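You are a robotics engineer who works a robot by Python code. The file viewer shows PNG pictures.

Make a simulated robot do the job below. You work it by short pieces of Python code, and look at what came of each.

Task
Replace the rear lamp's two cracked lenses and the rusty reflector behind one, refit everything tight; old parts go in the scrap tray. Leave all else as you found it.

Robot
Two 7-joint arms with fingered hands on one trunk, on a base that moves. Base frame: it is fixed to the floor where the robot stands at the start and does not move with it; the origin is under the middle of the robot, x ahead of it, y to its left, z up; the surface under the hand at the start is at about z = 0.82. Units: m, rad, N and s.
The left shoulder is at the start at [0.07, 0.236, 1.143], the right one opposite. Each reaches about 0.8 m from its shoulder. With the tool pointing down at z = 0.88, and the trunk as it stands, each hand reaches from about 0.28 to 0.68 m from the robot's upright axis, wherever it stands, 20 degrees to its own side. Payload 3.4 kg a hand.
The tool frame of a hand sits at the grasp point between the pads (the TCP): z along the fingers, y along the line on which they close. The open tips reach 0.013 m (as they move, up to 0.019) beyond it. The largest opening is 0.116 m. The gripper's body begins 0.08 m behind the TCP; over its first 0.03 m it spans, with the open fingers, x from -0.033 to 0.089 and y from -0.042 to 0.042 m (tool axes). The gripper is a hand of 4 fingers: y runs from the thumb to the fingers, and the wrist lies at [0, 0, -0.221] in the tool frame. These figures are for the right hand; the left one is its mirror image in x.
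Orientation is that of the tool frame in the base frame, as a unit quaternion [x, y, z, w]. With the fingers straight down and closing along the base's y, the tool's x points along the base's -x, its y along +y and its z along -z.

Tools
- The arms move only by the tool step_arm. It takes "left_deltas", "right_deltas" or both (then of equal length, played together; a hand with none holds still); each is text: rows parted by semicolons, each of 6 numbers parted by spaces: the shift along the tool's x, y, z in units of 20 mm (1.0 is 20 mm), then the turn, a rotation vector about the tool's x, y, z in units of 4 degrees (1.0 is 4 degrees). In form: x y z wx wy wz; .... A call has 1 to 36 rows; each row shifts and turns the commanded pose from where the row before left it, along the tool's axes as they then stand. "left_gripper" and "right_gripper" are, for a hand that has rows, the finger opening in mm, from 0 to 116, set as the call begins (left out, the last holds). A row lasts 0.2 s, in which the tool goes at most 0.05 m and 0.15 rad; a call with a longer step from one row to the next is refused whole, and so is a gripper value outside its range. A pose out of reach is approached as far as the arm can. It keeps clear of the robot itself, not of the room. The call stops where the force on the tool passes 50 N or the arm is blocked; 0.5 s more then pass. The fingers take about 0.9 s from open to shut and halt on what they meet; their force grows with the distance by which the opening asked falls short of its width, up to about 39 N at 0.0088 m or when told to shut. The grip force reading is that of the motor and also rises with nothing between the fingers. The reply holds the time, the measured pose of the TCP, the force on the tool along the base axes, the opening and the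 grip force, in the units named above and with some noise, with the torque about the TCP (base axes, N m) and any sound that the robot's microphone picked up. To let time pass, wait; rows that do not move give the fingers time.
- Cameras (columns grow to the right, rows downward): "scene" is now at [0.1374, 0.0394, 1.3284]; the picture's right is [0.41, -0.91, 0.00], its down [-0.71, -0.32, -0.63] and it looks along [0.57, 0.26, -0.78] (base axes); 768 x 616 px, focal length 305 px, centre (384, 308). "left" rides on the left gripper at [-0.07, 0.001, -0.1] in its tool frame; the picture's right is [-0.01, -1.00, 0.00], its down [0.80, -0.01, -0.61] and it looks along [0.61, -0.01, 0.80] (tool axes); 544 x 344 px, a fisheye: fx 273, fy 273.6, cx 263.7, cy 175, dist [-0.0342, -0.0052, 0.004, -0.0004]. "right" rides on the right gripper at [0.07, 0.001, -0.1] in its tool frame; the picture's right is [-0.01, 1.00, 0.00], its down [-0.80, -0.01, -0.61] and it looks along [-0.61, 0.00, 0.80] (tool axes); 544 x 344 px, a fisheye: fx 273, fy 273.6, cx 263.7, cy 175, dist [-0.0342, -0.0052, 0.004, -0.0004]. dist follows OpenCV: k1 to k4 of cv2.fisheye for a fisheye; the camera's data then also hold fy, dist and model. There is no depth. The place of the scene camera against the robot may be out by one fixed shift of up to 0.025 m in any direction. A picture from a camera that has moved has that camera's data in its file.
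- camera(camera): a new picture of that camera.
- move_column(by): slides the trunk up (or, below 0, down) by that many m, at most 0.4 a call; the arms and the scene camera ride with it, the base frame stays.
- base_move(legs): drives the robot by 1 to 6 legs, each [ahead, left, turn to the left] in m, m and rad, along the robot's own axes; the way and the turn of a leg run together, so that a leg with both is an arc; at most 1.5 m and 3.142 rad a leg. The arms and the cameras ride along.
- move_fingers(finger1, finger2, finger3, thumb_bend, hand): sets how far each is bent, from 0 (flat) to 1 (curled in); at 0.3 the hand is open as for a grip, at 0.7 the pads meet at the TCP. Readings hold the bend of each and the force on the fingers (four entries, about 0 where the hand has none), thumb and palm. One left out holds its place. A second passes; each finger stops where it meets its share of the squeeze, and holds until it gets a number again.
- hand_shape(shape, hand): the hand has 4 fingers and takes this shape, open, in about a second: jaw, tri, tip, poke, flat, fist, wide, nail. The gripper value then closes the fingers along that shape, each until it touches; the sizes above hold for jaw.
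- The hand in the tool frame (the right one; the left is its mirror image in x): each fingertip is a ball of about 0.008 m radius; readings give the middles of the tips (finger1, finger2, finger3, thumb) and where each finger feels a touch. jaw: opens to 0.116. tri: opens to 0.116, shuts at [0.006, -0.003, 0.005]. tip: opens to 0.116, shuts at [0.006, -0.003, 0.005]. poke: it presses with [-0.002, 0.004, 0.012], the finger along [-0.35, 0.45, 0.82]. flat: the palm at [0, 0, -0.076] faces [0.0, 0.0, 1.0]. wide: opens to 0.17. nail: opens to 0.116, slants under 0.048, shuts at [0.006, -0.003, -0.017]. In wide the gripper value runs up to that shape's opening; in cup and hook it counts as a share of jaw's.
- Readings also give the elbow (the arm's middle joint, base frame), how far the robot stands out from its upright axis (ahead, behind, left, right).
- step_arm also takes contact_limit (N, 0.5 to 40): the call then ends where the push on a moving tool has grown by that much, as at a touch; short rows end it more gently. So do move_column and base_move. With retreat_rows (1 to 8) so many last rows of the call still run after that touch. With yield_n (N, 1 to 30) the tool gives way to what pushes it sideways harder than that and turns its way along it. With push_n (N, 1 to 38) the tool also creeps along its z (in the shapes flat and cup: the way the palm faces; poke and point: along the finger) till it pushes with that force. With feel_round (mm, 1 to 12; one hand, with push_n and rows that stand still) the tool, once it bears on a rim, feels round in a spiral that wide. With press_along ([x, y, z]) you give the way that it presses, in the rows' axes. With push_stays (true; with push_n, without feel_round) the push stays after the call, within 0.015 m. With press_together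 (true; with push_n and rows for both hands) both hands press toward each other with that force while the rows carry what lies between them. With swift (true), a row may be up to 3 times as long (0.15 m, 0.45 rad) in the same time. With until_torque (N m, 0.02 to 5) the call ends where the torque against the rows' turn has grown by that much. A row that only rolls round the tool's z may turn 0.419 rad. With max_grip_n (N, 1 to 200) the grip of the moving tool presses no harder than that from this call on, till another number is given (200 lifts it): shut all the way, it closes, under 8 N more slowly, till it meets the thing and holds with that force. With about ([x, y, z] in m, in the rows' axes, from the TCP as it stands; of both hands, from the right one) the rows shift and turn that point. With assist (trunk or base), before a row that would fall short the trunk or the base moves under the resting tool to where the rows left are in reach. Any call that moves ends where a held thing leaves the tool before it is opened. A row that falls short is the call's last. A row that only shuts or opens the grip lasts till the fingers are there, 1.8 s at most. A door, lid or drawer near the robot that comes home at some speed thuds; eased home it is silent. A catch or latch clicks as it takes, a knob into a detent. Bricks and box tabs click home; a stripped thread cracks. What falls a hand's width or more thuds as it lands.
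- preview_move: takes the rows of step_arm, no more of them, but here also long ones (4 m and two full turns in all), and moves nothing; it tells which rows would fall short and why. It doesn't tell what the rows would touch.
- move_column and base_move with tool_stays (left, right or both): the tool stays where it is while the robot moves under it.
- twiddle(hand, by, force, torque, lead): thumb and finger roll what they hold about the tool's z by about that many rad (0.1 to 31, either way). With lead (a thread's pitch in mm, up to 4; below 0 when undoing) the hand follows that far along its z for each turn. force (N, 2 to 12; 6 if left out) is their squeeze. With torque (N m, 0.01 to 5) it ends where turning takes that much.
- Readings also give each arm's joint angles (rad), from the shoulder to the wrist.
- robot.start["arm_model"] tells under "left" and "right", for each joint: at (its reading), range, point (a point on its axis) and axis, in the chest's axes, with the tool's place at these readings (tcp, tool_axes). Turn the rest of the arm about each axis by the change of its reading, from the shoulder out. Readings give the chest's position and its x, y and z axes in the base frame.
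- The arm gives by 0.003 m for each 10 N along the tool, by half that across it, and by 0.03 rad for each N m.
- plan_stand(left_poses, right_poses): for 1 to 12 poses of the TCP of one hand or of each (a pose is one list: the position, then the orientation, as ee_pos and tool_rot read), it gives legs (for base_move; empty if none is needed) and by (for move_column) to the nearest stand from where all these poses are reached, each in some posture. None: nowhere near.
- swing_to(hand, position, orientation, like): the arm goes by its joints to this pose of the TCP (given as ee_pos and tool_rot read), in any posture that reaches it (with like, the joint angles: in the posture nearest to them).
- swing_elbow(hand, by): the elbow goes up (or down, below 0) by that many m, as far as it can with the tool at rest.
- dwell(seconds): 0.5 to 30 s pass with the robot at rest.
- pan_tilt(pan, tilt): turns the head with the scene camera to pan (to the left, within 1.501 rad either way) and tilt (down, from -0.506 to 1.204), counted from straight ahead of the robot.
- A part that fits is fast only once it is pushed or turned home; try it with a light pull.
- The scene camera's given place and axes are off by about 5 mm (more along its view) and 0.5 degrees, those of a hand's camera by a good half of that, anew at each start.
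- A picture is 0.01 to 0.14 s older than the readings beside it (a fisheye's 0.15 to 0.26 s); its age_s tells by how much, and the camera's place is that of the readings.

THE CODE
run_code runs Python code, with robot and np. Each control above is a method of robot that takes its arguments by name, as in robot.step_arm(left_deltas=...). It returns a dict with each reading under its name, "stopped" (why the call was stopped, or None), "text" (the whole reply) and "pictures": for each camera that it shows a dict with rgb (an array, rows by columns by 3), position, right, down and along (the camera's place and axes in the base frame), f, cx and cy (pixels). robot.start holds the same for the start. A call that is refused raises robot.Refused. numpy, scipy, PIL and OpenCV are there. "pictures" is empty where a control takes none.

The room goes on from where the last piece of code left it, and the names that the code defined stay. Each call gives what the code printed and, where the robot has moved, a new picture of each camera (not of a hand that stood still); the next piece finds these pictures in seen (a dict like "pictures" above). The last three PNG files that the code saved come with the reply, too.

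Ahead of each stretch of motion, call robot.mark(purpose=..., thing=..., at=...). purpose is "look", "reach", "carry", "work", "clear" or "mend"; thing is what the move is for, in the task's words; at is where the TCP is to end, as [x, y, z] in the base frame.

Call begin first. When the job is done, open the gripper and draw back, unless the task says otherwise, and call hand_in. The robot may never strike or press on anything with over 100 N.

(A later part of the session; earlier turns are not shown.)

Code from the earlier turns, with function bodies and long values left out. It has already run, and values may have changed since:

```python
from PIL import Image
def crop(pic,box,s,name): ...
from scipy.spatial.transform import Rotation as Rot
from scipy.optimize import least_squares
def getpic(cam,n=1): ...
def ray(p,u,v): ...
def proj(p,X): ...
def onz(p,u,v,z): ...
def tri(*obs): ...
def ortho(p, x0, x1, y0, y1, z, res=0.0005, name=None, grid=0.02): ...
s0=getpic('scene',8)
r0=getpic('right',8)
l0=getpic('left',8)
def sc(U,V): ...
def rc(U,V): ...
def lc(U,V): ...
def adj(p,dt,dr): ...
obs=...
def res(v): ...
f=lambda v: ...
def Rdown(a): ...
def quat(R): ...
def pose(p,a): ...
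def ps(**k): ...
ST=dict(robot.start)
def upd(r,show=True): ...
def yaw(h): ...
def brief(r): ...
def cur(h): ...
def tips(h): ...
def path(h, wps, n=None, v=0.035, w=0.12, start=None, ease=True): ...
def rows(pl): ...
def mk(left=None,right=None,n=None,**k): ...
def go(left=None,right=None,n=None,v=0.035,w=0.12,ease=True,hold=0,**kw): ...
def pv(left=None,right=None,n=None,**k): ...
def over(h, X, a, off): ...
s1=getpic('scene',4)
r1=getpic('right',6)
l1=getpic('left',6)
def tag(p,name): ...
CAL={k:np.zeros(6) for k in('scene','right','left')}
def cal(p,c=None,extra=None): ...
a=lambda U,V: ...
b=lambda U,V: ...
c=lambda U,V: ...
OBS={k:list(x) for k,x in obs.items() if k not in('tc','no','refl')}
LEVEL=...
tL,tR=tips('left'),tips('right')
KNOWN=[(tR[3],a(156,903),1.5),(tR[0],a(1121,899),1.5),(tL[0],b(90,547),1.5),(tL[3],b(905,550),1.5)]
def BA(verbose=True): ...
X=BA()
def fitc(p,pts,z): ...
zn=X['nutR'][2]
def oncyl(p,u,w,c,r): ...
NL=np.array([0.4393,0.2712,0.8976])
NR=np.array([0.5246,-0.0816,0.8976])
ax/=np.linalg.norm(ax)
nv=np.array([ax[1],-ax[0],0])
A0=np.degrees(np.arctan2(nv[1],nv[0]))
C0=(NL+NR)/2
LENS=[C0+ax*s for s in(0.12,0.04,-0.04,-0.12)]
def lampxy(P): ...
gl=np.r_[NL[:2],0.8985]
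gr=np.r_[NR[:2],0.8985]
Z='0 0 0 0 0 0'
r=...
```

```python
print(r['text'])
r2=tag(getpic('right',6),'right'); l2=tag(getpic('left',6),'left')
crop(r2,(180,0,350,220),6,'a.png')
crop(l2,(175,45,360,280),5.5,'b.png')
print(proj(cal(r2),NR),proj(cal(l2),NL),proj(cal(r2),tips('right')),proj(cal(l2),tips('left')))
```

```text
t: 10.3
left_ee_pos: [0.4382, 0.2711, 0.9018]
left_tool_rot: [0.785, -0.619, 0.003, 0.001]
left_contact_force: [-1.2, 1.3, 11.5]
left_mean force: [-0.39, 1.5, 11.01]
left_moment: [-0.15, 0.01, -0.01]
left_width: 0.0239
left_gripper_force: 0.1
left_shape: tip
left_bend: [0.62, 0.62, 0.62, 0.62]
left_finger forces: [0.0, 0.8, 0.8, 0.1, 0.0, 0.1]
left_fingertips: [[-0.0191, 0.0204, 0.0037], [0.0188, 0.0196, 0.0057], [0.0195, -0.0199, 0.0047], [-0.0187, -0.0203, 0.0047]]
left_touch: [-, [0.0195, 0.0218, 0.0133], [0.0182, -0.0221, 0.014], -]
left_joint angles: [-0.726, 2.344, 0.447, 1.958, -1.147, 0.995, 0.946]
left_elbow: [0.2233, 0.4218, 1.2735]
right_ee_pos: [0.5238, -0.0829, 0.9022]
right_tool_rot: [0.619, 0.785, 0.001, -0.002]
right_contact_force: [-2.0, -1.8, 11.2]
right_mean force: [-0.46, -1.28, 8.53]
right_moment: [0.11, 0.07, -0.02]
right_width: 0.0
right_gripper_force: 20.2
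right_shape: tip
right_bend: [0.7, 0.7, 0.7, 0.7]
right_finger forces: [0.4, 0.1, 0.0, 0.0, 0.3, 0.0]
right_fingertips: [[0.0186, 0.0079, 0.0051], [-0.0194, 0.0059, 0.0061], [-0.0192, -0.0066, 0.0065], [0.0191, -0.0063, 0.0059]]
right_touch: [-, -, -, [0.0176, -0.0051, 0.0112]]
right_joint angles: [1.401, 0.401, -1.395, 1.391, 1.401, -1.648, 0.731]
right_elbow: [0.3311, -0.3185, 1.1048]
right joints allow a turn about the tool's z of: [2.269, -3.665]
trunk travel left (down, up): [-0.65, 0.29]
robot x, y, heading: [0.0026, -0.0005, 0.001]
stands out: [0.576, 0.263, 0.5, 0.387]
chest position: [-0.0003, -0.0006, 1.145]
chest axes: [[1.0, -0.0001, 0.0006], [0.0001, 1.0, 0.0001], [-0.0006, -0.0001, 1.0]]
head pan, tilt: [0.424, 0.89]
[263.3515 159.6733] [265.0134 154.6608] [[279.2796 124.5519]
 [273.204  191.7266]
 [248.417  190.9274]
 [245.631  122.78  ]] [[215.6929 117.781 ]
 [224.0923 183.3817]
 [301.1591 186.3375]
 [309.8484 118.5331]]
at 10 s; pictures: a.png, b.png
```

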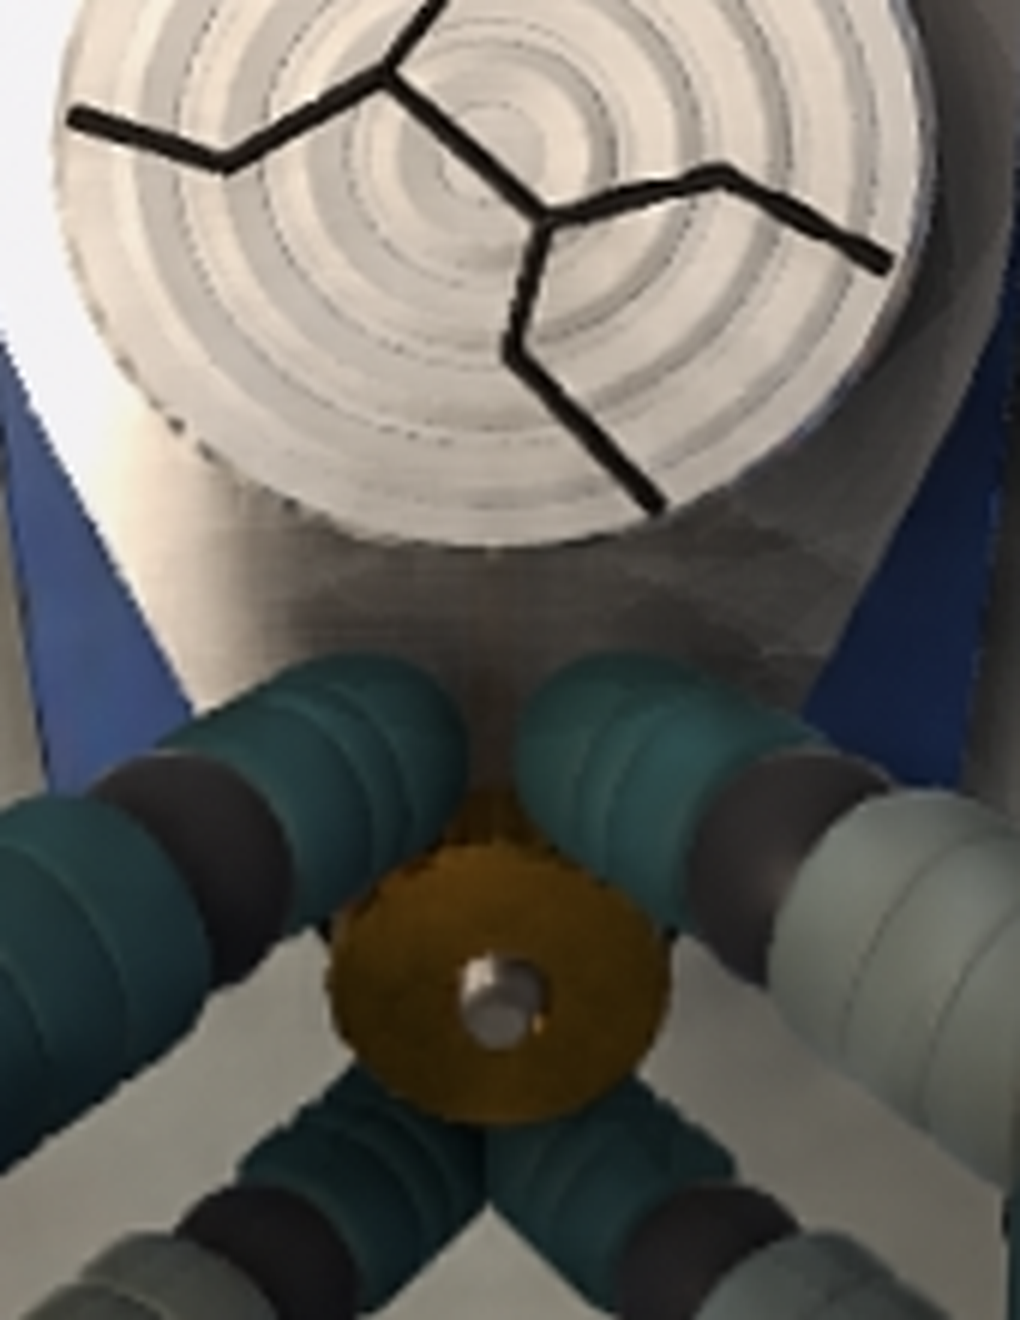

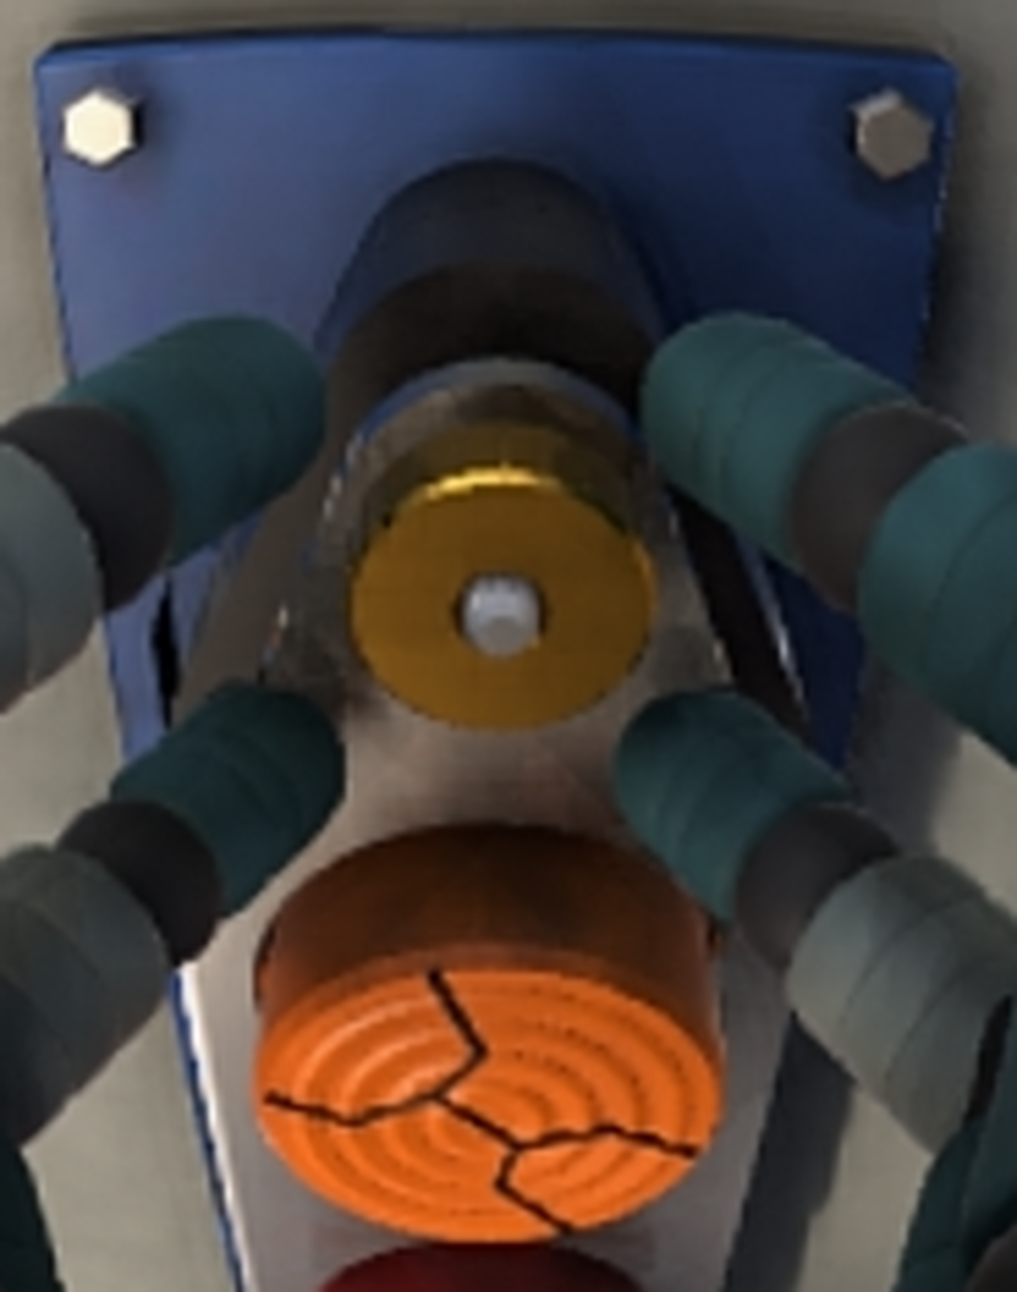

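```python
a2=lambda U,V:(r2,180+U/6,V/6); b2=lambda U,V:(l2,175+U/5.5,45+V/5.5)
for k,o in {'wJ1':a2(547,219),'wB1':a2(720,176),'wE1':a2(890,267),'wB2':a2(512,352),'wE2':a2(661,510),'wB3':a2(225,163),'wE3':a2(68,116),'nutR':a2(499,990),'Rstud':a2(498,1017),
 'oJ1':b2(438,1097),'oB1':b2(483,1052),'oE1':b2(432,971),'oB2':b2(352,1120),'oE2':b2(265,1099),'oJ2':b2(520,1148),'oB3':b2(612,1132),'oE3':b2(698,1153),'oB4':b2(502,1186),'oE4':b2(573,1232),'nutL':b2(503,607),'Lstud':b2(501,628),'bL':b2(100,128)}.items():OBS[k].append(o)
OBS['bLf']=[b(892,142),b2(892,135)];LEVEL[3].append('bLf')
X=BA()
for k in('Lstud','Rstud','nutL','nutR','or','r1','r2','wh','bL','bR','cL','cR','card','wJ1','oJ1'):print(k,X[k])
zn=X['nutR'][2]
print('nutR',fitc(r1,[a(441,830),a(777,830),a(608,978),a(608,678),a(490,935),a(727,935)],zn),fitc(r2,[a2(328,985),a2(671,985),a2(499,1127),a2(499,843)],zn))
print('nutL',fitc(l1,[b(386,510),b(673,510),b(528,641),b(528,380)],zn),fitc(l2,[b2(350,605),b2(657,605),b2(503,731),b2(503,470)],zn))
print(oncyl(*b2(503,420),X['nutL'],0.013),oncyl(*a2(497,790),X['nutR'],0.013))
```

```text
{'scene': array([ 0.0154,  0.0023, -0.0161, -0.0007, -0.0025,  0.0035]), 'right': array([ 0.001 , -0.0026,  0.0012, -0.0005, -0.0034, -0.0026]), 'left': array([-0.0002,  0.0015, -0.0025, -0.001 ,  0.0013,  0.0003])} rms 0.5040192581029288
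Lstud [0.4395 0.2711 0.901 ]
Rstud [ 0.5246 -0.082   0.901 ]
nutL [0.4395 0.2715 0.8987]
nutR [ 0.5245 -0.0814  0.8988]
or [0.4555 0.2109 0.9039]
r1 [0.4729 0.1326 0.9036]
r2 [0.4911 0.055  0.9037]
wh [ 0.5093 -0.0219  0.9038]
bL [0.3878 0.2837 0.831 ]
bR [ 0.4844 -0.1159  0.8309]
cL [0.3777 0.2904 0.8265]
cR [ 0.477  -0.126   0.8266]
card [0.7113 0.0971 0.8214]
wJ1 [ 0.5142 -0.0248  0.9056]
oJ1 [0.4473 0.214  0.9055]
nutR (array([ 0.5243, -0.0808]), np.float64(0.026), np.float64(5e-05)) (array([ 0.5249, -0.0838]), np.float64(0.0262), np.float64(5e-05))
nutL (array([0.4391, 0.2716]), np.float64(0.0267), np.float64(6e-05)) (array([0.4399, 0.2715]), np.float64(0.0261), np.float64(0.00012))
[0.4366 0.2842 0.8898] [ 0.5212 -0.0688  0.895 ]
at 10 s; pictures: none, as the robot has not moved
```

```python
NL=np.array([0.4395,0.2715,0.899]);NR=np.array([0.5245,-0.0815,0.899])
ax=(NL-NR);ax[2]=0;ax/=np.linalg.norm(ax);nv=np.array([ax[1],-ax[0],0]);A0=np.degrees(np.arctan2(nv[1],nv[0]));C0=(NL+NR)/2
CMD={'left':(gl.copy(),Rdown(A0+180)),'right':(gr.copy(),Rdown(A0))}
def mk(left=None,right=None,n=None,cmd=False,**k):
    W={h:x for h,x in(('left',left),('right',right)) if x is not None}
    S={h:(CMD[h] if (cmd is True or cmd==h) else cur(h)) for h in W}
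    if n is None: n=max(len(path(h,x,start=S[h],**k))-1 for h,x in W.items())
    PL={h:path(h,x,n=n,start=S[h],**k) for h,x in W.items()}
    mk.last={h:x[-1] for h,x in PL.items()}
    return {h+'_deltas':rows(x) for h,x in PL.items()}
def go(left=None,right=None,n=None,v=0.035,w=0.12,ease=True,hold=0,pre=0,cmd=False,**kw):
    a=mk(left,right,n,cmd=cmd,v=v,w=w,ease=ease)
    a={k:(Z+'; ')*pre+x+('; '+Z)*hold for k,x in a.items()}
    r=upd(robot.step_arm(**a,**kw))
    for h,x in mk.last.items(): CMD[h]=cur(h) if r['stopped'] else x
    return r
def grip(h,wd,n=2,**kw):
    r=upd(robot.step_arm(**{h+'_deltas':';'.join([Z]*n),h+'_gripper':wd},**kw))
    print('  tips',r[h+'_fingertips'],'touch',r.get(h+'_touch'));return r
pr=over('right',np.r_[NR[:2],0.9028],A0,[0.019,0,0])
robot.mark(purpose='reach',thing='right thumb nut',at=pr.tolist())
r=go(left=[(np.r_[gl[:2],0.9035],None)],right=[(np.r_[gr[:2],0.9032],None),(pr,None)],v=0.006,cmd=True,pre=1,left_gripper=34,right_gripper=34)
print(pr,tips('right'))
```

```text
t 12.8 stopped: None
  > left joints allow a turn about the tool's z of: [4.014, -2.094]
  > right joints allow a turn about the tool's z of: [2.269, -3.665]
  left [0.4395 0.2702 0.9038] yaw -166.4 z [-0.001 -0.004 -1.   ] F [0.3, -0.4, 0.2] M [0.01, 0.0, -0.01] w 0.035 g 0.1 ff [0.0, 0.0, 0.1, 0.0, 0.0, 0.0]
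  right [ 0.5289 -0.1003  0.904 ] yaw 13.8 z [-0.001 -0.002 -1.   ] F [0.6, -0.3, 1.0] M [0.0, -0.01, 0.0] w 0.0353 g 0.1 ff [0.0, 0.0, 0.1, 0.1, 0.0, 0.0]
[ 0.5289 -0.1     0.9028] [[ 0.5488 -0.0756  0.8992]
 [ 0.5573 -0.1122  0.8986]
 [ 0.5084 -0.1249  0.9003]
 [ 0.4989 -0.088   0.8992]]
at 13 s; pictures: scene, right, left
```

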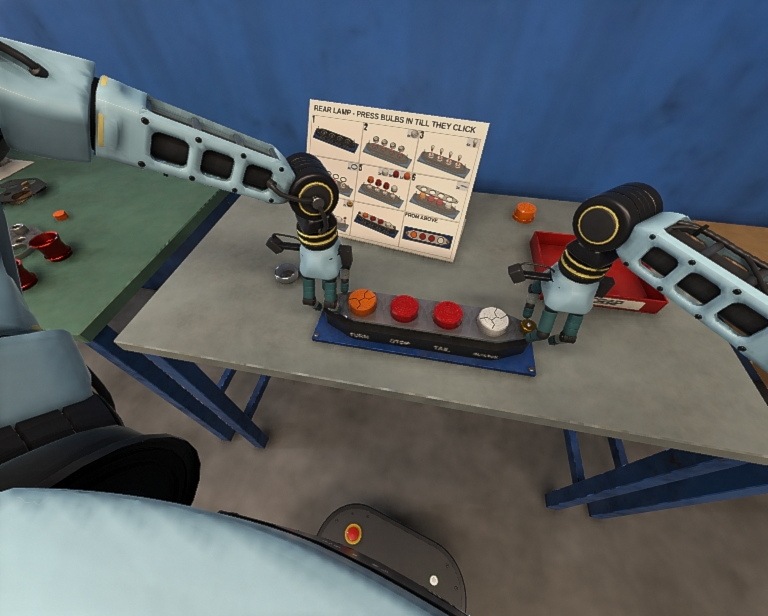

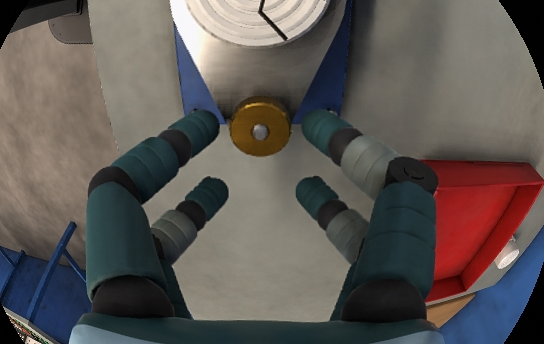

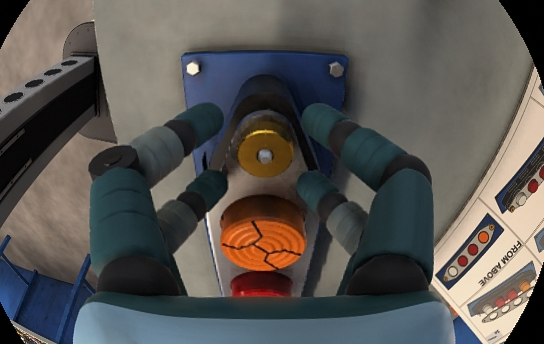

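```python
p,R=cur('right')
r=go(right=[(np.r_[p[:2]+[0.0002,0.0002],0.9023],None)],n=1,hold=2,right_gripper=0)
print(r['right_fingertips'],r.get('right_touch'),r.get('right_mean force'),r['right_bend'])
r3=tag(getpic('right',4),'right');crop(r3,(190,70,340,220),6,'a.png')
```

```text
t 13.9 stopped: None
  > right joints allow a turn about the tool's z of: [2.269, -3.665]
  left [0.4396 0.2704 0.9035] yaw -166.4 z [-0.001 -0.004 -1.   ] F [-0.1, 0.2, 0.7] M [0.03, -0.01, 0.03] w 0.035 g 0.0 ff [0.1, 0.0, 0.1, 0.1, 0.0, 0.0]
  right [ 0.5296 -0.0996  0.9023] yaw 13.8 z [-0.001 -0.002 -1.   ] F [-0.1, -0.5, 0.2] M [0.0, -0.02, 0.01] w 0.0183 g 0.0 ff [0.4, 0.0, 0.0, 0.0, 0.2, 0.0]
[[0.0187, 0.0192, 0.005], [-0.0187, 0.0109, 0.0051], [-0.0196, -0.0144, 0.0052], [0.0193, -0.0202, 0.005]] [[0.0179, 0.0122, 0.0047], None, None, None] [0.1, 0.15, 0.27] [0.62, 0.68, 0.66, 0.62]
at 14 s; pictures: scene, right, a.png
```

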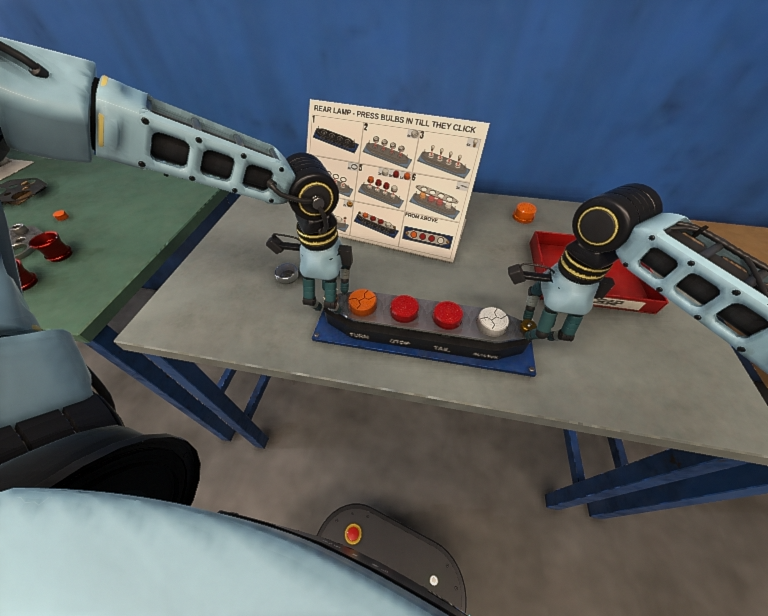

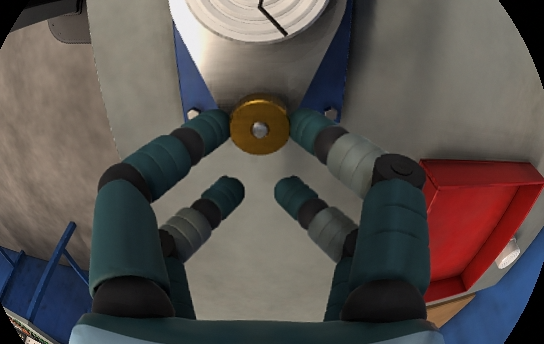

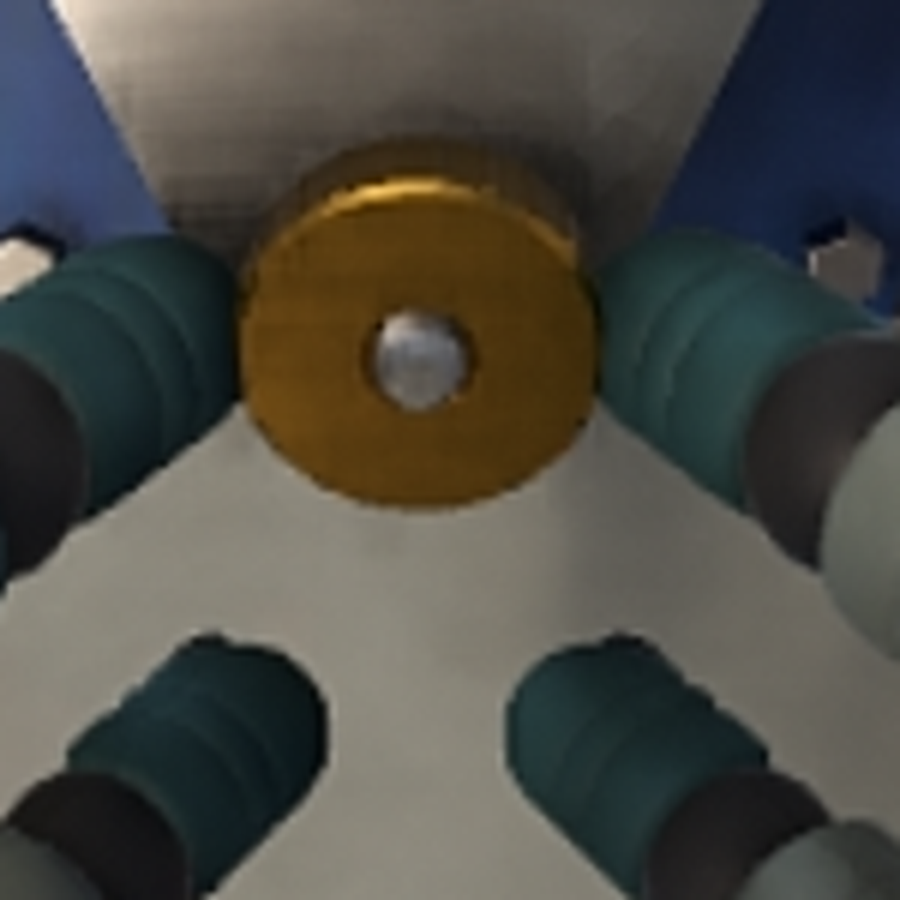

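```python
r=robot.camera(camera='right');print(r['text'])
r=upd(robot.dwell(seconds=0.5));print(r['right_fingertips'],r.get('right_touch'),r.get('right_mean force'),r['right_bend'])
```

```text
taken
t 14.4 stopped: None
  left [0.4396 0.2703 0.9036] yaw -166.4 z [-0.001 -0.004 -1.   ] F [0.3, -0.2, -0.3] M [-0.03, -0.02, 0.01] w 0.035 g 0.0 ff [0.0, 0.0, 0.0, 0.0, 0.0, 0.1]
  right [ 0.5295 -0.0996  0.9022] yaw 13.8 z [-0.003 -0.    -1.   ] F [-0.1, -0.8, -0.2] M [0.01, 0.01, 0.01] w 0.0144 g 27.5 ff [0.3, 0.1, 0.0, 0.1, 0.2, 0.1]
[[0.0187, 0.0192, 0.005], [-0.019, 0.0062, 0.0058], [-0.0185, -0.0083, 0.005], [0.0193, -0.0202, 0.005]] [[0.0182, 0.0115, 0.0051], None, None, None] [0.39, -0.09, -0.1] [0.62, 0.71, 0.7, 0.62]
at 14 s; pictures: scene, right
```

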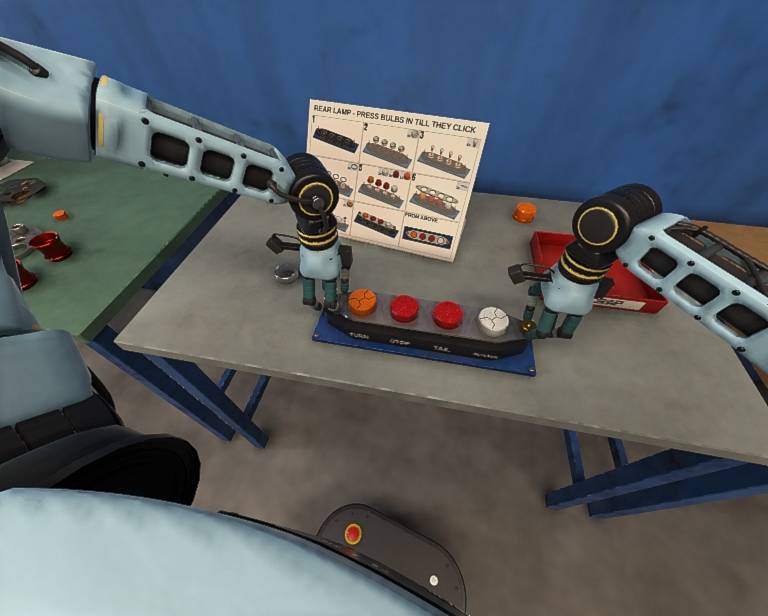

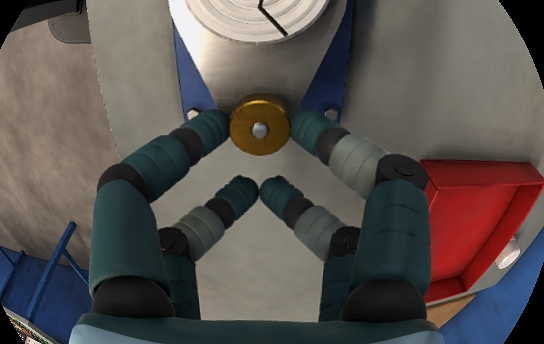

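```python
robot.mark(purpose='work',thing='right thumb nut',at=list(ST['right_ee_pos']))
def turn(h,deg,step=8,dz=0,ab=(0.019,0,0),**kw):
    # deg>0 clockwise from above (tighten); dz total shift along tool z (m)
    n=max(1,int(np.ceil(abs(deg)/step)))
    rw=';'.join(['0 0 %.4f 0 0 %.4f'%(dz/n/0.02,deg/n/4)]*n)
    r=upd(robot.step_arm(**{h+'_deltas':rw},about=list(ab),**kw),False)
    p,R=cur(h);F=np.array(r[h+'_contact_force']);M=np.array(r[h+'_moment'])-np.cross(R@np.array(ab),F)
    print('t',r['t'],h,'stop',r['stopped'],'axis',p+R@np.array(ab),'yaw %.1f'%yaw(h),'F',F,'M@nut',np.round(M,3),'w',r[h+'_width'],'g',r[h+'_gripper_force'],r[h+'_finger forces'])
    for ln in r['text'].split('\n'):
        if not ln.startswith(('t:','left','right','trunk','robot x','stands','chest','head')): print('  >',ln)
    return r
r=turn('right',-10,step=4);print(r['right_fingertips'],r.get('right_touch'))
r4=tag(getpic('right',4),'right');crop(r4,(190,70,340,220),6,'a.png')
```

```text
t 15.5 right stop None axis [ 0.5251 -0.0822  0.9035] yaw 23.7 F [-0.5 -2.1  0.1] M@nut [-0.022 -0.061 -0.095] w 0.0141 g 38.9 [34.7, 0.0, 0.1, 0.1, 36.7, 0.1]
[[0.0185, 0.0136, 0.0037], [-0.0188, 0.0021, 0.0019], [-0.0187, -0.0042, 0.0031], [0.0193, -0.0136, 0.002]] [[0.0182, 0.0113, 0.0031], None, None, [0.0194, -0.0125, 0.0024]]
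at 16 s; pictures: scene, right, a.png
```

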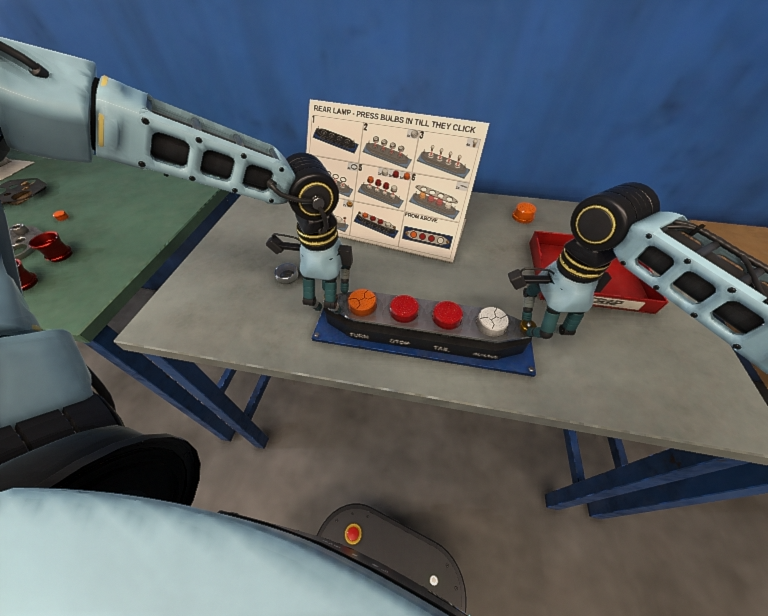

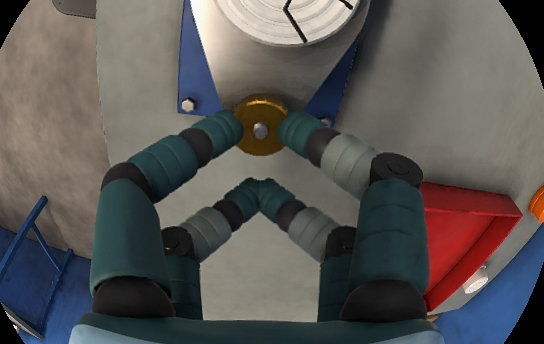

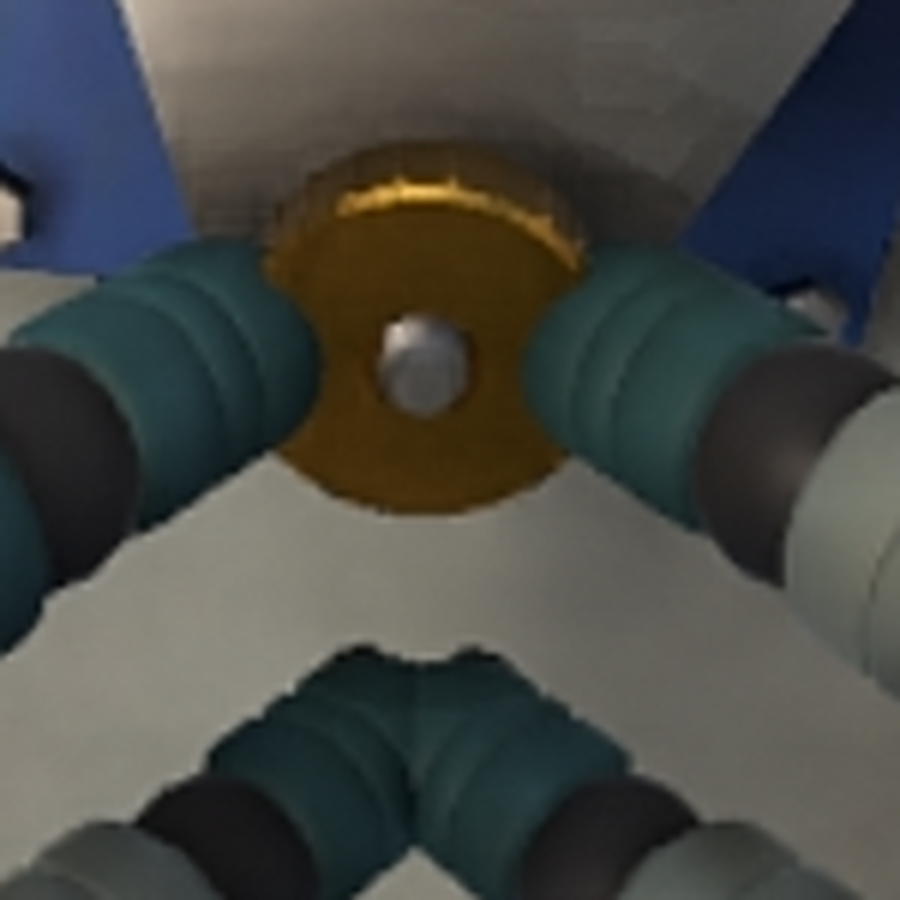

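```python
r=turn('right',-50,step=10,max_grip_n=15);print(r['right_fingertips'],r.get('right_touch'))
r5=tag(getpic('right',4),'right');crop(r5,(190,70,340,220),6,'a.png')
```

```text
Traceback (most recent call last):
  File "code18", line 2, in <module>
    r=turn('right',-50,step=10,max_grip_n=15);print(r['right_fingertips'],r.get('right_touch'))
  File "code17", line 7, in turn
    r=upd(robot.step_arm(**{h+'_deltas':rw},about=list(ab),**kw),False)
          ~~~~~~~~~~~~~~^^^^^^^^^^^^^^^^^^^^^^^^^^^^^^^^^^^^^^^^
Refused: row 1 steps farther than a row can; nothing moved
at 16 s; pictures: scene
```

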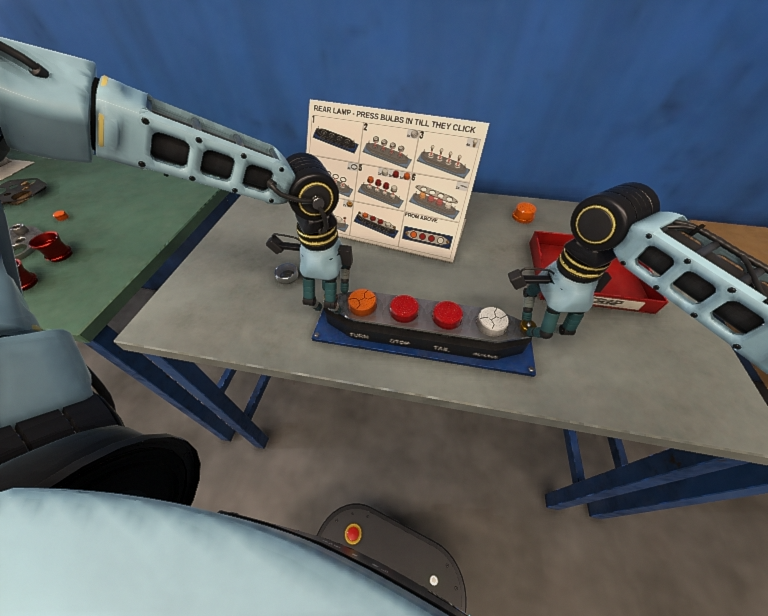

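```python
r=turn('right',-50,step=8.4,max_grip_n=15);print(r['right_fingertips'],r.get('right_touch'))
r5=tag(getpic('right',4),'right');crop(r5,(190,70,340,220),6,'a.png')
```

```text
t 17.4 right stop None axis [ 0.5263 -0.0807  0.9016] yaw 73.6 F [-0.6 -0.9  2.3] M@nut [ 0.008  0.008 -0.06 ] w 0.0126 g 15.1 [13.4, 0.0, 0.1, 0.0, 13.6, 0.1]
[[0.0185, 0.0136, 0.0037], [-0.0184, 0.0034, 0.0034], [-0.0192, -0.0051, 0.0033], [0.0193, -0.0149, 0.0033]] [[0.0188, 0.012, 0.0036], None, None, [0.0188, -0.013, 0.0027]]
at 17 s; pictures: scene, right, a.png
```

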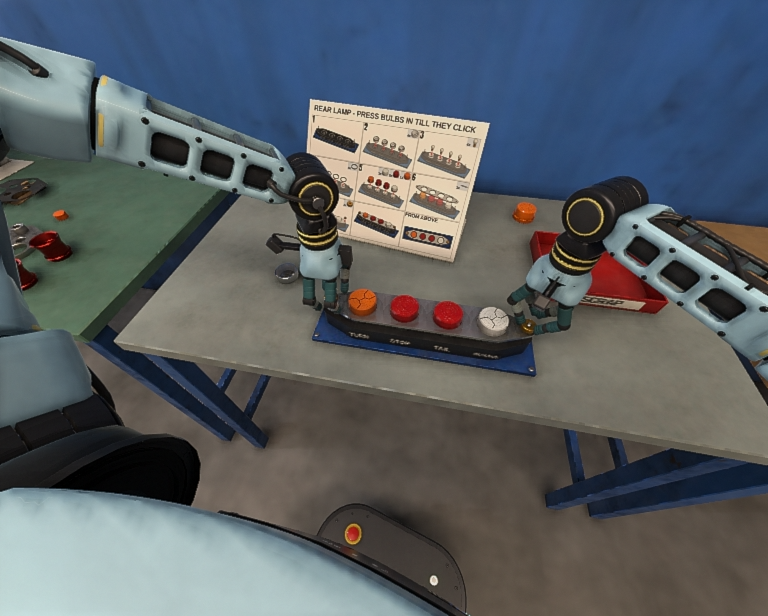

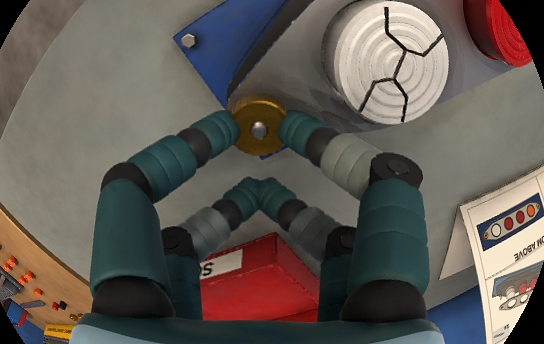

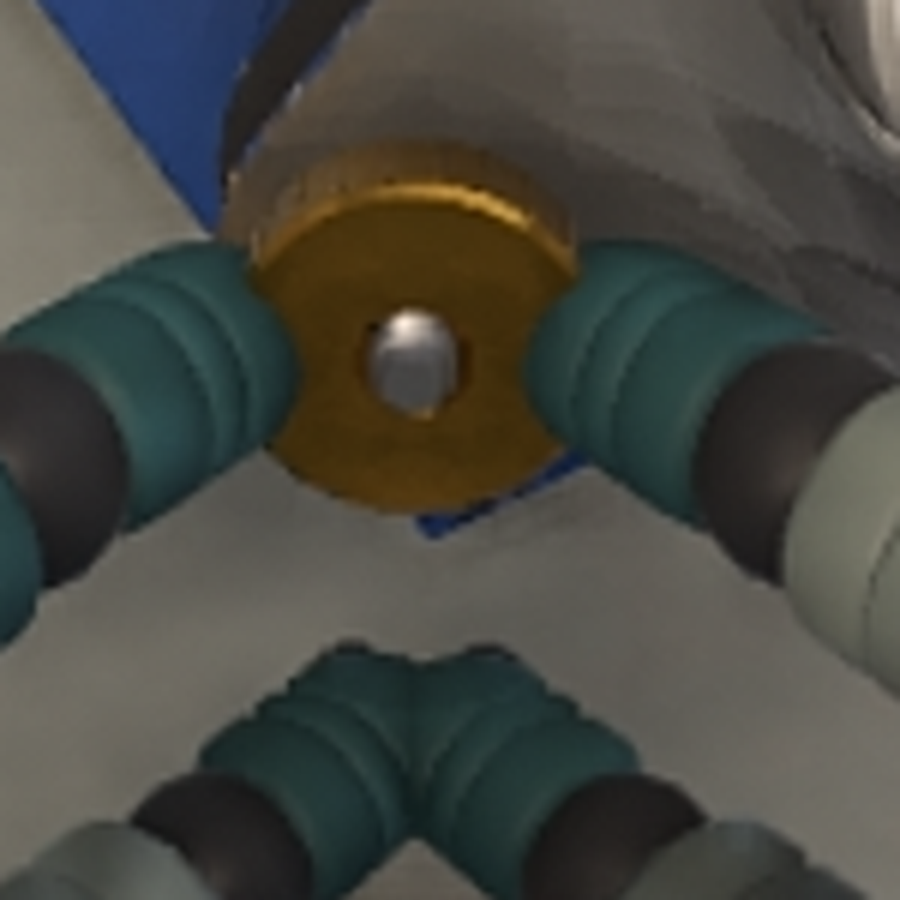

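```python
r=upd(robot.step_arm(right_deltas=Z+';'+Z+';'+';'.join(['0 0 0 0 0 %.4f'%(60/8/4)]*8),about=[0.019,0,0],right_gripper=32))
print(r['right_fingertips'],tips('right'))
r=upd(robot.twiddle(hand='right',by=-0.5,force=5,lead=-1.0))
print(r['right_fingertips'],r.get('right_touch'),r['right_joint angles'])
```

```text
t 20.6 stopped: None
  > right joints allow a turn about the tool's z of: [2.269, -3.665]
  left [0.4395 0.2703 0.9036] yaw -166.4 z [-0.001 -0.004 -1.   ] F [-0.7, 0.6, 0.3] M [-0.06, 0.01, 0.0] w 0.035 g 0.0 ff [0.0, 0.0, 0.1, 0.0, 0.0, 0.0]
  right [ 0.5297 -0.0998  0.9013] yaw 13.4 z [ 0.003 -0.002 -1.   ] F [0.1, -1.2, -0.6] M [0.0, 0.01, 0.0] w 0.031 g 0.0 ff [0.0, 0.0, 0.1, 0.1, 0.0, 0.0]
[[0.0187, 0.0229, 0.0052], [-0.0196, 0.0243, 0.0052], [-0.019, -0.0237, 0.0048], [0.0188, -0.0242, 0.0049]] [[ 0.5477 -0.0763  0.8961]
 [ 0.5579 -0.1132  0.8962]
 [ 0.5111 -0.1238  0.8965]
 [ 0.5018 -0.0871  0.8963]]
t 26.7 stopped: None
  > fingers rolled: -0.506
  > strokes: 1
  left [0.4397 0.2705 0.9038] yaw -166.4 z [-0.001 -0.004 -1.   ] F [0.3, 0.5, -1.0] M [0.0, 0.02, 0.01] w 0.035 g 0.0 ff [0.0, 0.1, 0.0, 0.0, 0.0, 0.0]
  right [ 0.5317 -0.0987  0.9024] yaw 42.0 z [ 0.004  0.005 -1.   ] F [1.5, 1.7, 0.2] M [0.02, -0.03, -0.03] w 0.0227 g 0.0 ff [1.7, 0.0, 0.0, 0.0, 0.0, 0.0]
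[[0.0184, 0.0222, 0.0047], [-0.0194, 0.0196, 0.0052], [-0.0192, -0.0188, 0.0051], [0.018, -0.0189, 0.0055]] [[0.0179, 0.0189, 0.0054], None, None, None] [1.332, 0.428, -1.293, 1.4, 1.321, -1.696, 0.19]
at 27 s; pictures: scene, right
```

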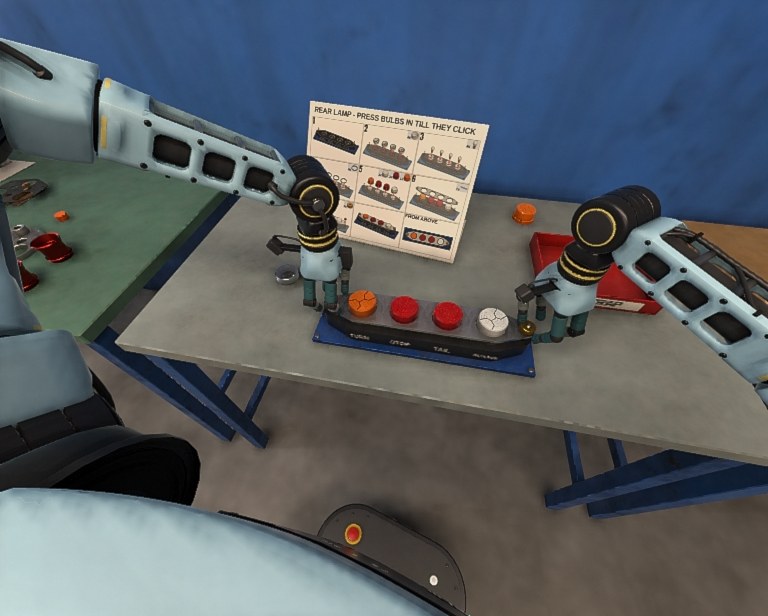

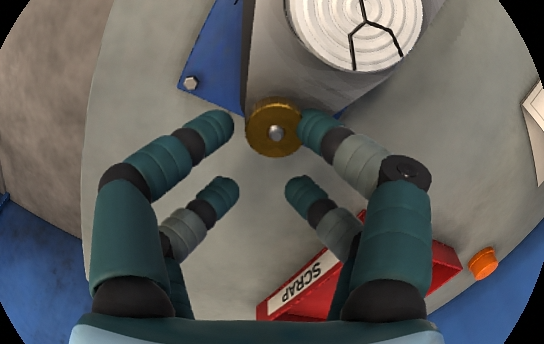

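```python
AB=np.array([0.019,0,0]);BASE={'left':A0+180,'right':A0};NUT={'left':NL.copy(),'right':NR.copy()}
def prof(n):
    sp=np.minimum(1,np.minimum(np.arange(n)+1,n-np.arange(n))/2.0);return np.r_[0,np.cumsum(sp)/sp.sum()]
def orbit(h,start,c1,a1,n,early=0.4):
    p,R=start;c0=p+R@AB;a0=np.degrees(np.arctan2(R[1,1],R[0,1]));a0=a1+(a0-a1+180)%360-180
    E=Rot.from_matrix(R@Rdown(a0).T).as_rotvec();out=[]
    for u in prof(n):
        k=min(1,u/early);Q=Rot.from_rotvec(E*(1-k)).as_matrix()@Rdown(a0+(a1-a0)*u)
        c=c0+(np.array(c1)-c0)*np.array([k,k,u]);out.append((c-Q@AB,Q))
    return out
def play(PL,pre=0,hold=0,**kw):
    a={h+'_deltas':(Z+'; ')*pre+rows(x)+('; '+Z)*hold for h,x in PL.items()}
    r=upd(robot.step_arm(**a,**kw),False)
    for h,x in PL.items(): CMD[h]=cur(h) if r['stopped'] else x[-1]
    for h in PL:
        p,R=cur(h);F=np.array(r[h+'_contact_force']);M=np.array(r[h+'_moment'])-np.cross(R@AB,F)
        print('t',r['t'],h[0],r['stopped'] or '','axis',p+R@AB,'phi %.0f'%((yaw(h)-BASE[h]+180)%360-180),'F',F,r.get(h+'_mean force',''),'Mz %.3f'%M[2],'w',r[h+'_width'],r[h+'_finger forces'][:5])
    for ln in r['text'].split('\n'):
        if not ln.startswith(('t:','left','right','trunk','robot x','stands','chest','head')): print('  >',ln)
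    return r
ZN={'left':0.9025,'right':0.9025}
robot.mark(purpose='work',thing='the two thumb nuts',at=(np.r_[NR[:2],0.9025]-Rdown(A0-60)@AB).tolist())
PL={h:orbit(h,cur(h),np.r_[NUT[h][:2],ZN[h]],BASE[h]-60,15,early=0.3) for h in('left','right')}
r=play(PL,pre=1,left_gripper=33,right_gripper=33)
```

```text
t 30.8 l  axis [0.4379 0.2709 0.9015] phi -60 F [ 0.7 -0.2  2.7]  Mz -0.002 w 0.0319 [0.0, 0.1, 2.1, 0.1, 0.0]
t 30.8 r  axis [ 0.5232 -0.0825  0.9025] phi -60 F [ 0.5 -0.1  0.5]  Mz 0.018 w 0.0321 [0.0, 0.1, 0.0, 0.0, 0.9]
at 31 s; pictures: scene, right, left
```

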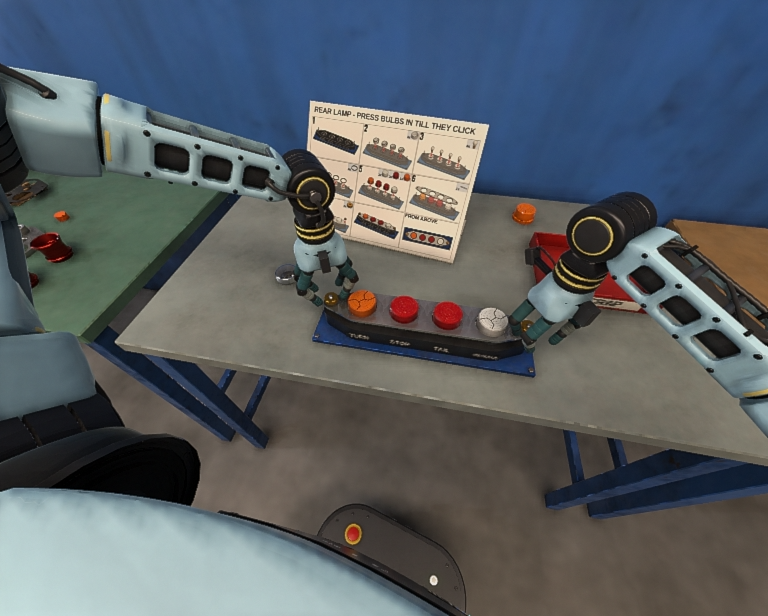

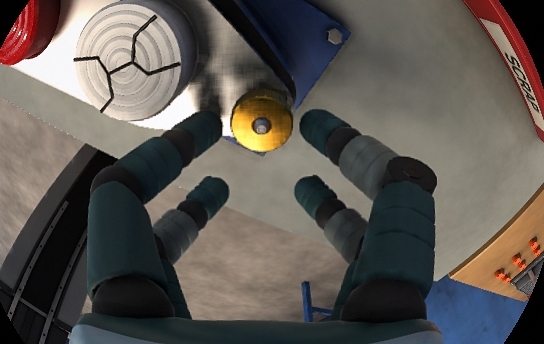

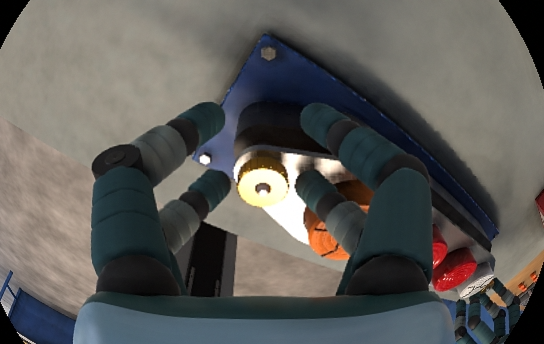

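```python
print(r.get('left_touch'),r.get('right_touch'))
r=upd(robot.step_arm(left_deltas=Z,right_deltas=Z,left_gripper=0,right_gripper=0,max_grip_n=14))
print(r['left_fingertips'],r.get('left_touch'));print(r['right_fingertips'],r.get('right_touch'))
```

```text
[None, None, [0.0189, -0.0271, 0.014], None] [None, None, None, [0.0215, -0.0259, 0.014]]
t 32.7 stopped: None
  > left joints allow a turn about the tool's z of: [2.793, -3.316]
  > right joints allow a turn about the tool's z of: [1.222, -4.712]
  left [0.4524 0.2845 0.9024] yaw 133.4 z [-0.001 -0.003 -1.   ] F [1.0, -0.1, 1.0] M [-0.06, -0.01, -0.05] w 0.0064 g 14.1 ff [0.1, 11.9, 14.1, 0.1, 0.0, 0.0]
  right [ 0.5096 -0.0959  0.9021] yaw -46.2 z [-0.007 -0.005 -1.   ] F [0.3, 0.2, 0.1] M [0.0, -0.01, 0.03] w 0.0115 g 14.5 ff [13.1, 0.0, 0.1, 0.0, 13.6, 0.0]
[[-0.02, 0.0066, 0.004], [0.019, 0.017, 0.0041], [0.0191, -0.017, 0.0044], [-0.0189, -0.0049, 0.0023]] [None, [0.0187, 0.0119, 0.0028], [0.017, -0.0134, 0.0056], None]
[[0.019, 0.0165, 0.0037], [-0.019, 0.0042, 0.0042], [-0.0192, -0.0056, 0.0036], [0.0191, -0.0156, 0.0037]] [[0.0183, 0.0122, 0.0037], None, None, [0.0187, -0.0127, 0.005]]
at 33 s; pictures: scene, right, left
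```

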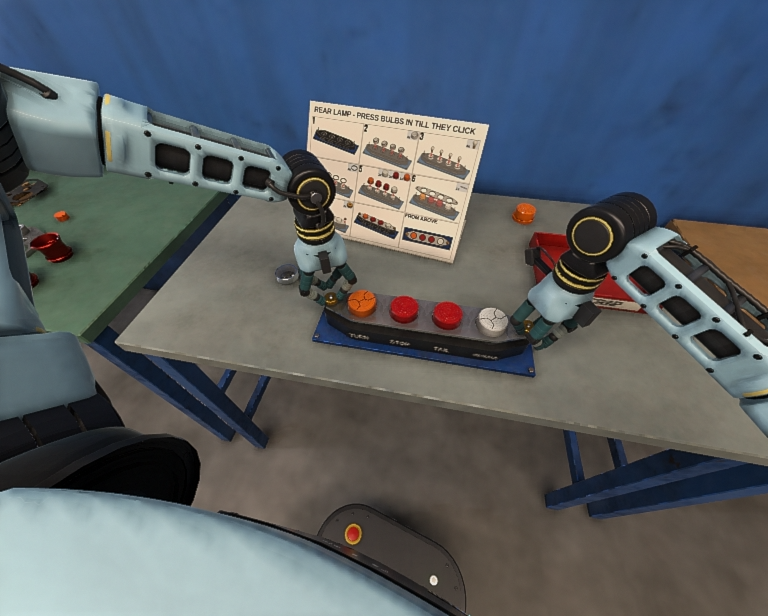

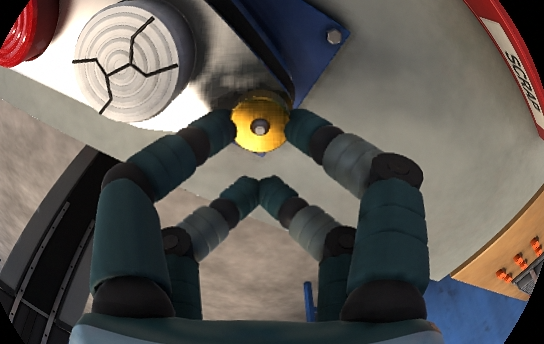

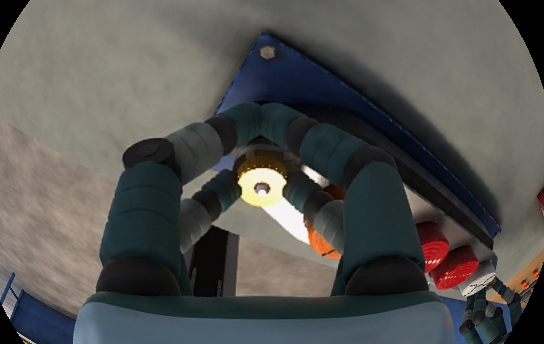

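```python
HS=('left','right')
def stroke(hs,phi,n,dz=0,cmd=True,**kw):
    PL={}
    for h in hs:
        ZN[h]+=dz
        PL[h]=orbit(h,CMD[h] if cmd else cur(h),np.r_[NUT[h][:2],ZN[h]],BASE[h]+phi,n)
    return play(PL,**kw)
r=stroke(HS,-53,1,hold=1)
r=stroke(HS,60,15,dz=0.0004,hold=2)
print(r.get('left_touch'),r.get('right_touch'))
def nutshot(name='a.png'):
    pl=tag(getpic('left',3),'left');pr=tag(getpic('right',3),'right')
    A=Image.fromarray(pl['rgb']).crop((215,140,315,230)).resize((700,630),Image.LANCZOS);B=Image.fromarray(pr['rgb']).crop((210,80,310,170)).resize((700,630),Image.LANCZOS)
    W=Image.new('RGB',(1400,630));W.paste(A,(0,0));W.paste(B,(700,0));W.save(name);return pl,pr
n1=nutshot()
```

```text
t 34.6 l  axis [0.4389 0.2704 0.9022] phi -53 F [-1.6  1.4 12.9]  Mz 0.010 w 0.0055 [0.1, 0.0, 0.1, 0.1, 0.0]
t 34.6 r  axis [ 0.524  -0.0827  0.9017] phi -53 F [-0.3  0.6 11. ]  Mz 0.018 w 0.0104 [0.0, 0.1, 0.0, 0.0, 0.0]
t 38.7 l  axis [0.4381 0.2709 0.9029] phi 60 F [ 1.1  0.3 -0.1] [1.22, 0.82, 1.39] Mz 0.009 w 0.0054 [0.1, 10.3, 11.3, 0.1, 0.0]
t 38.7 r  axis [ 0.523  -0.0815  0.9018] phi 60 F [ 0.6  0.1 -0.1] [0.21, 0.22, 1.18] Mz -0.015 w 0.0101 [11.9, 0.1, 0.1, 0.0, 11.4]
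[None, [0.0183, 0.0111, 0.003], [0.0191, -0.0133, 0.0045], None] [[0.0191, 0.0123, 0.0044], None, None, [0.019, -0.0102, 0.0032]]
at 39 s; pictures: scene, right, left, a.png
```

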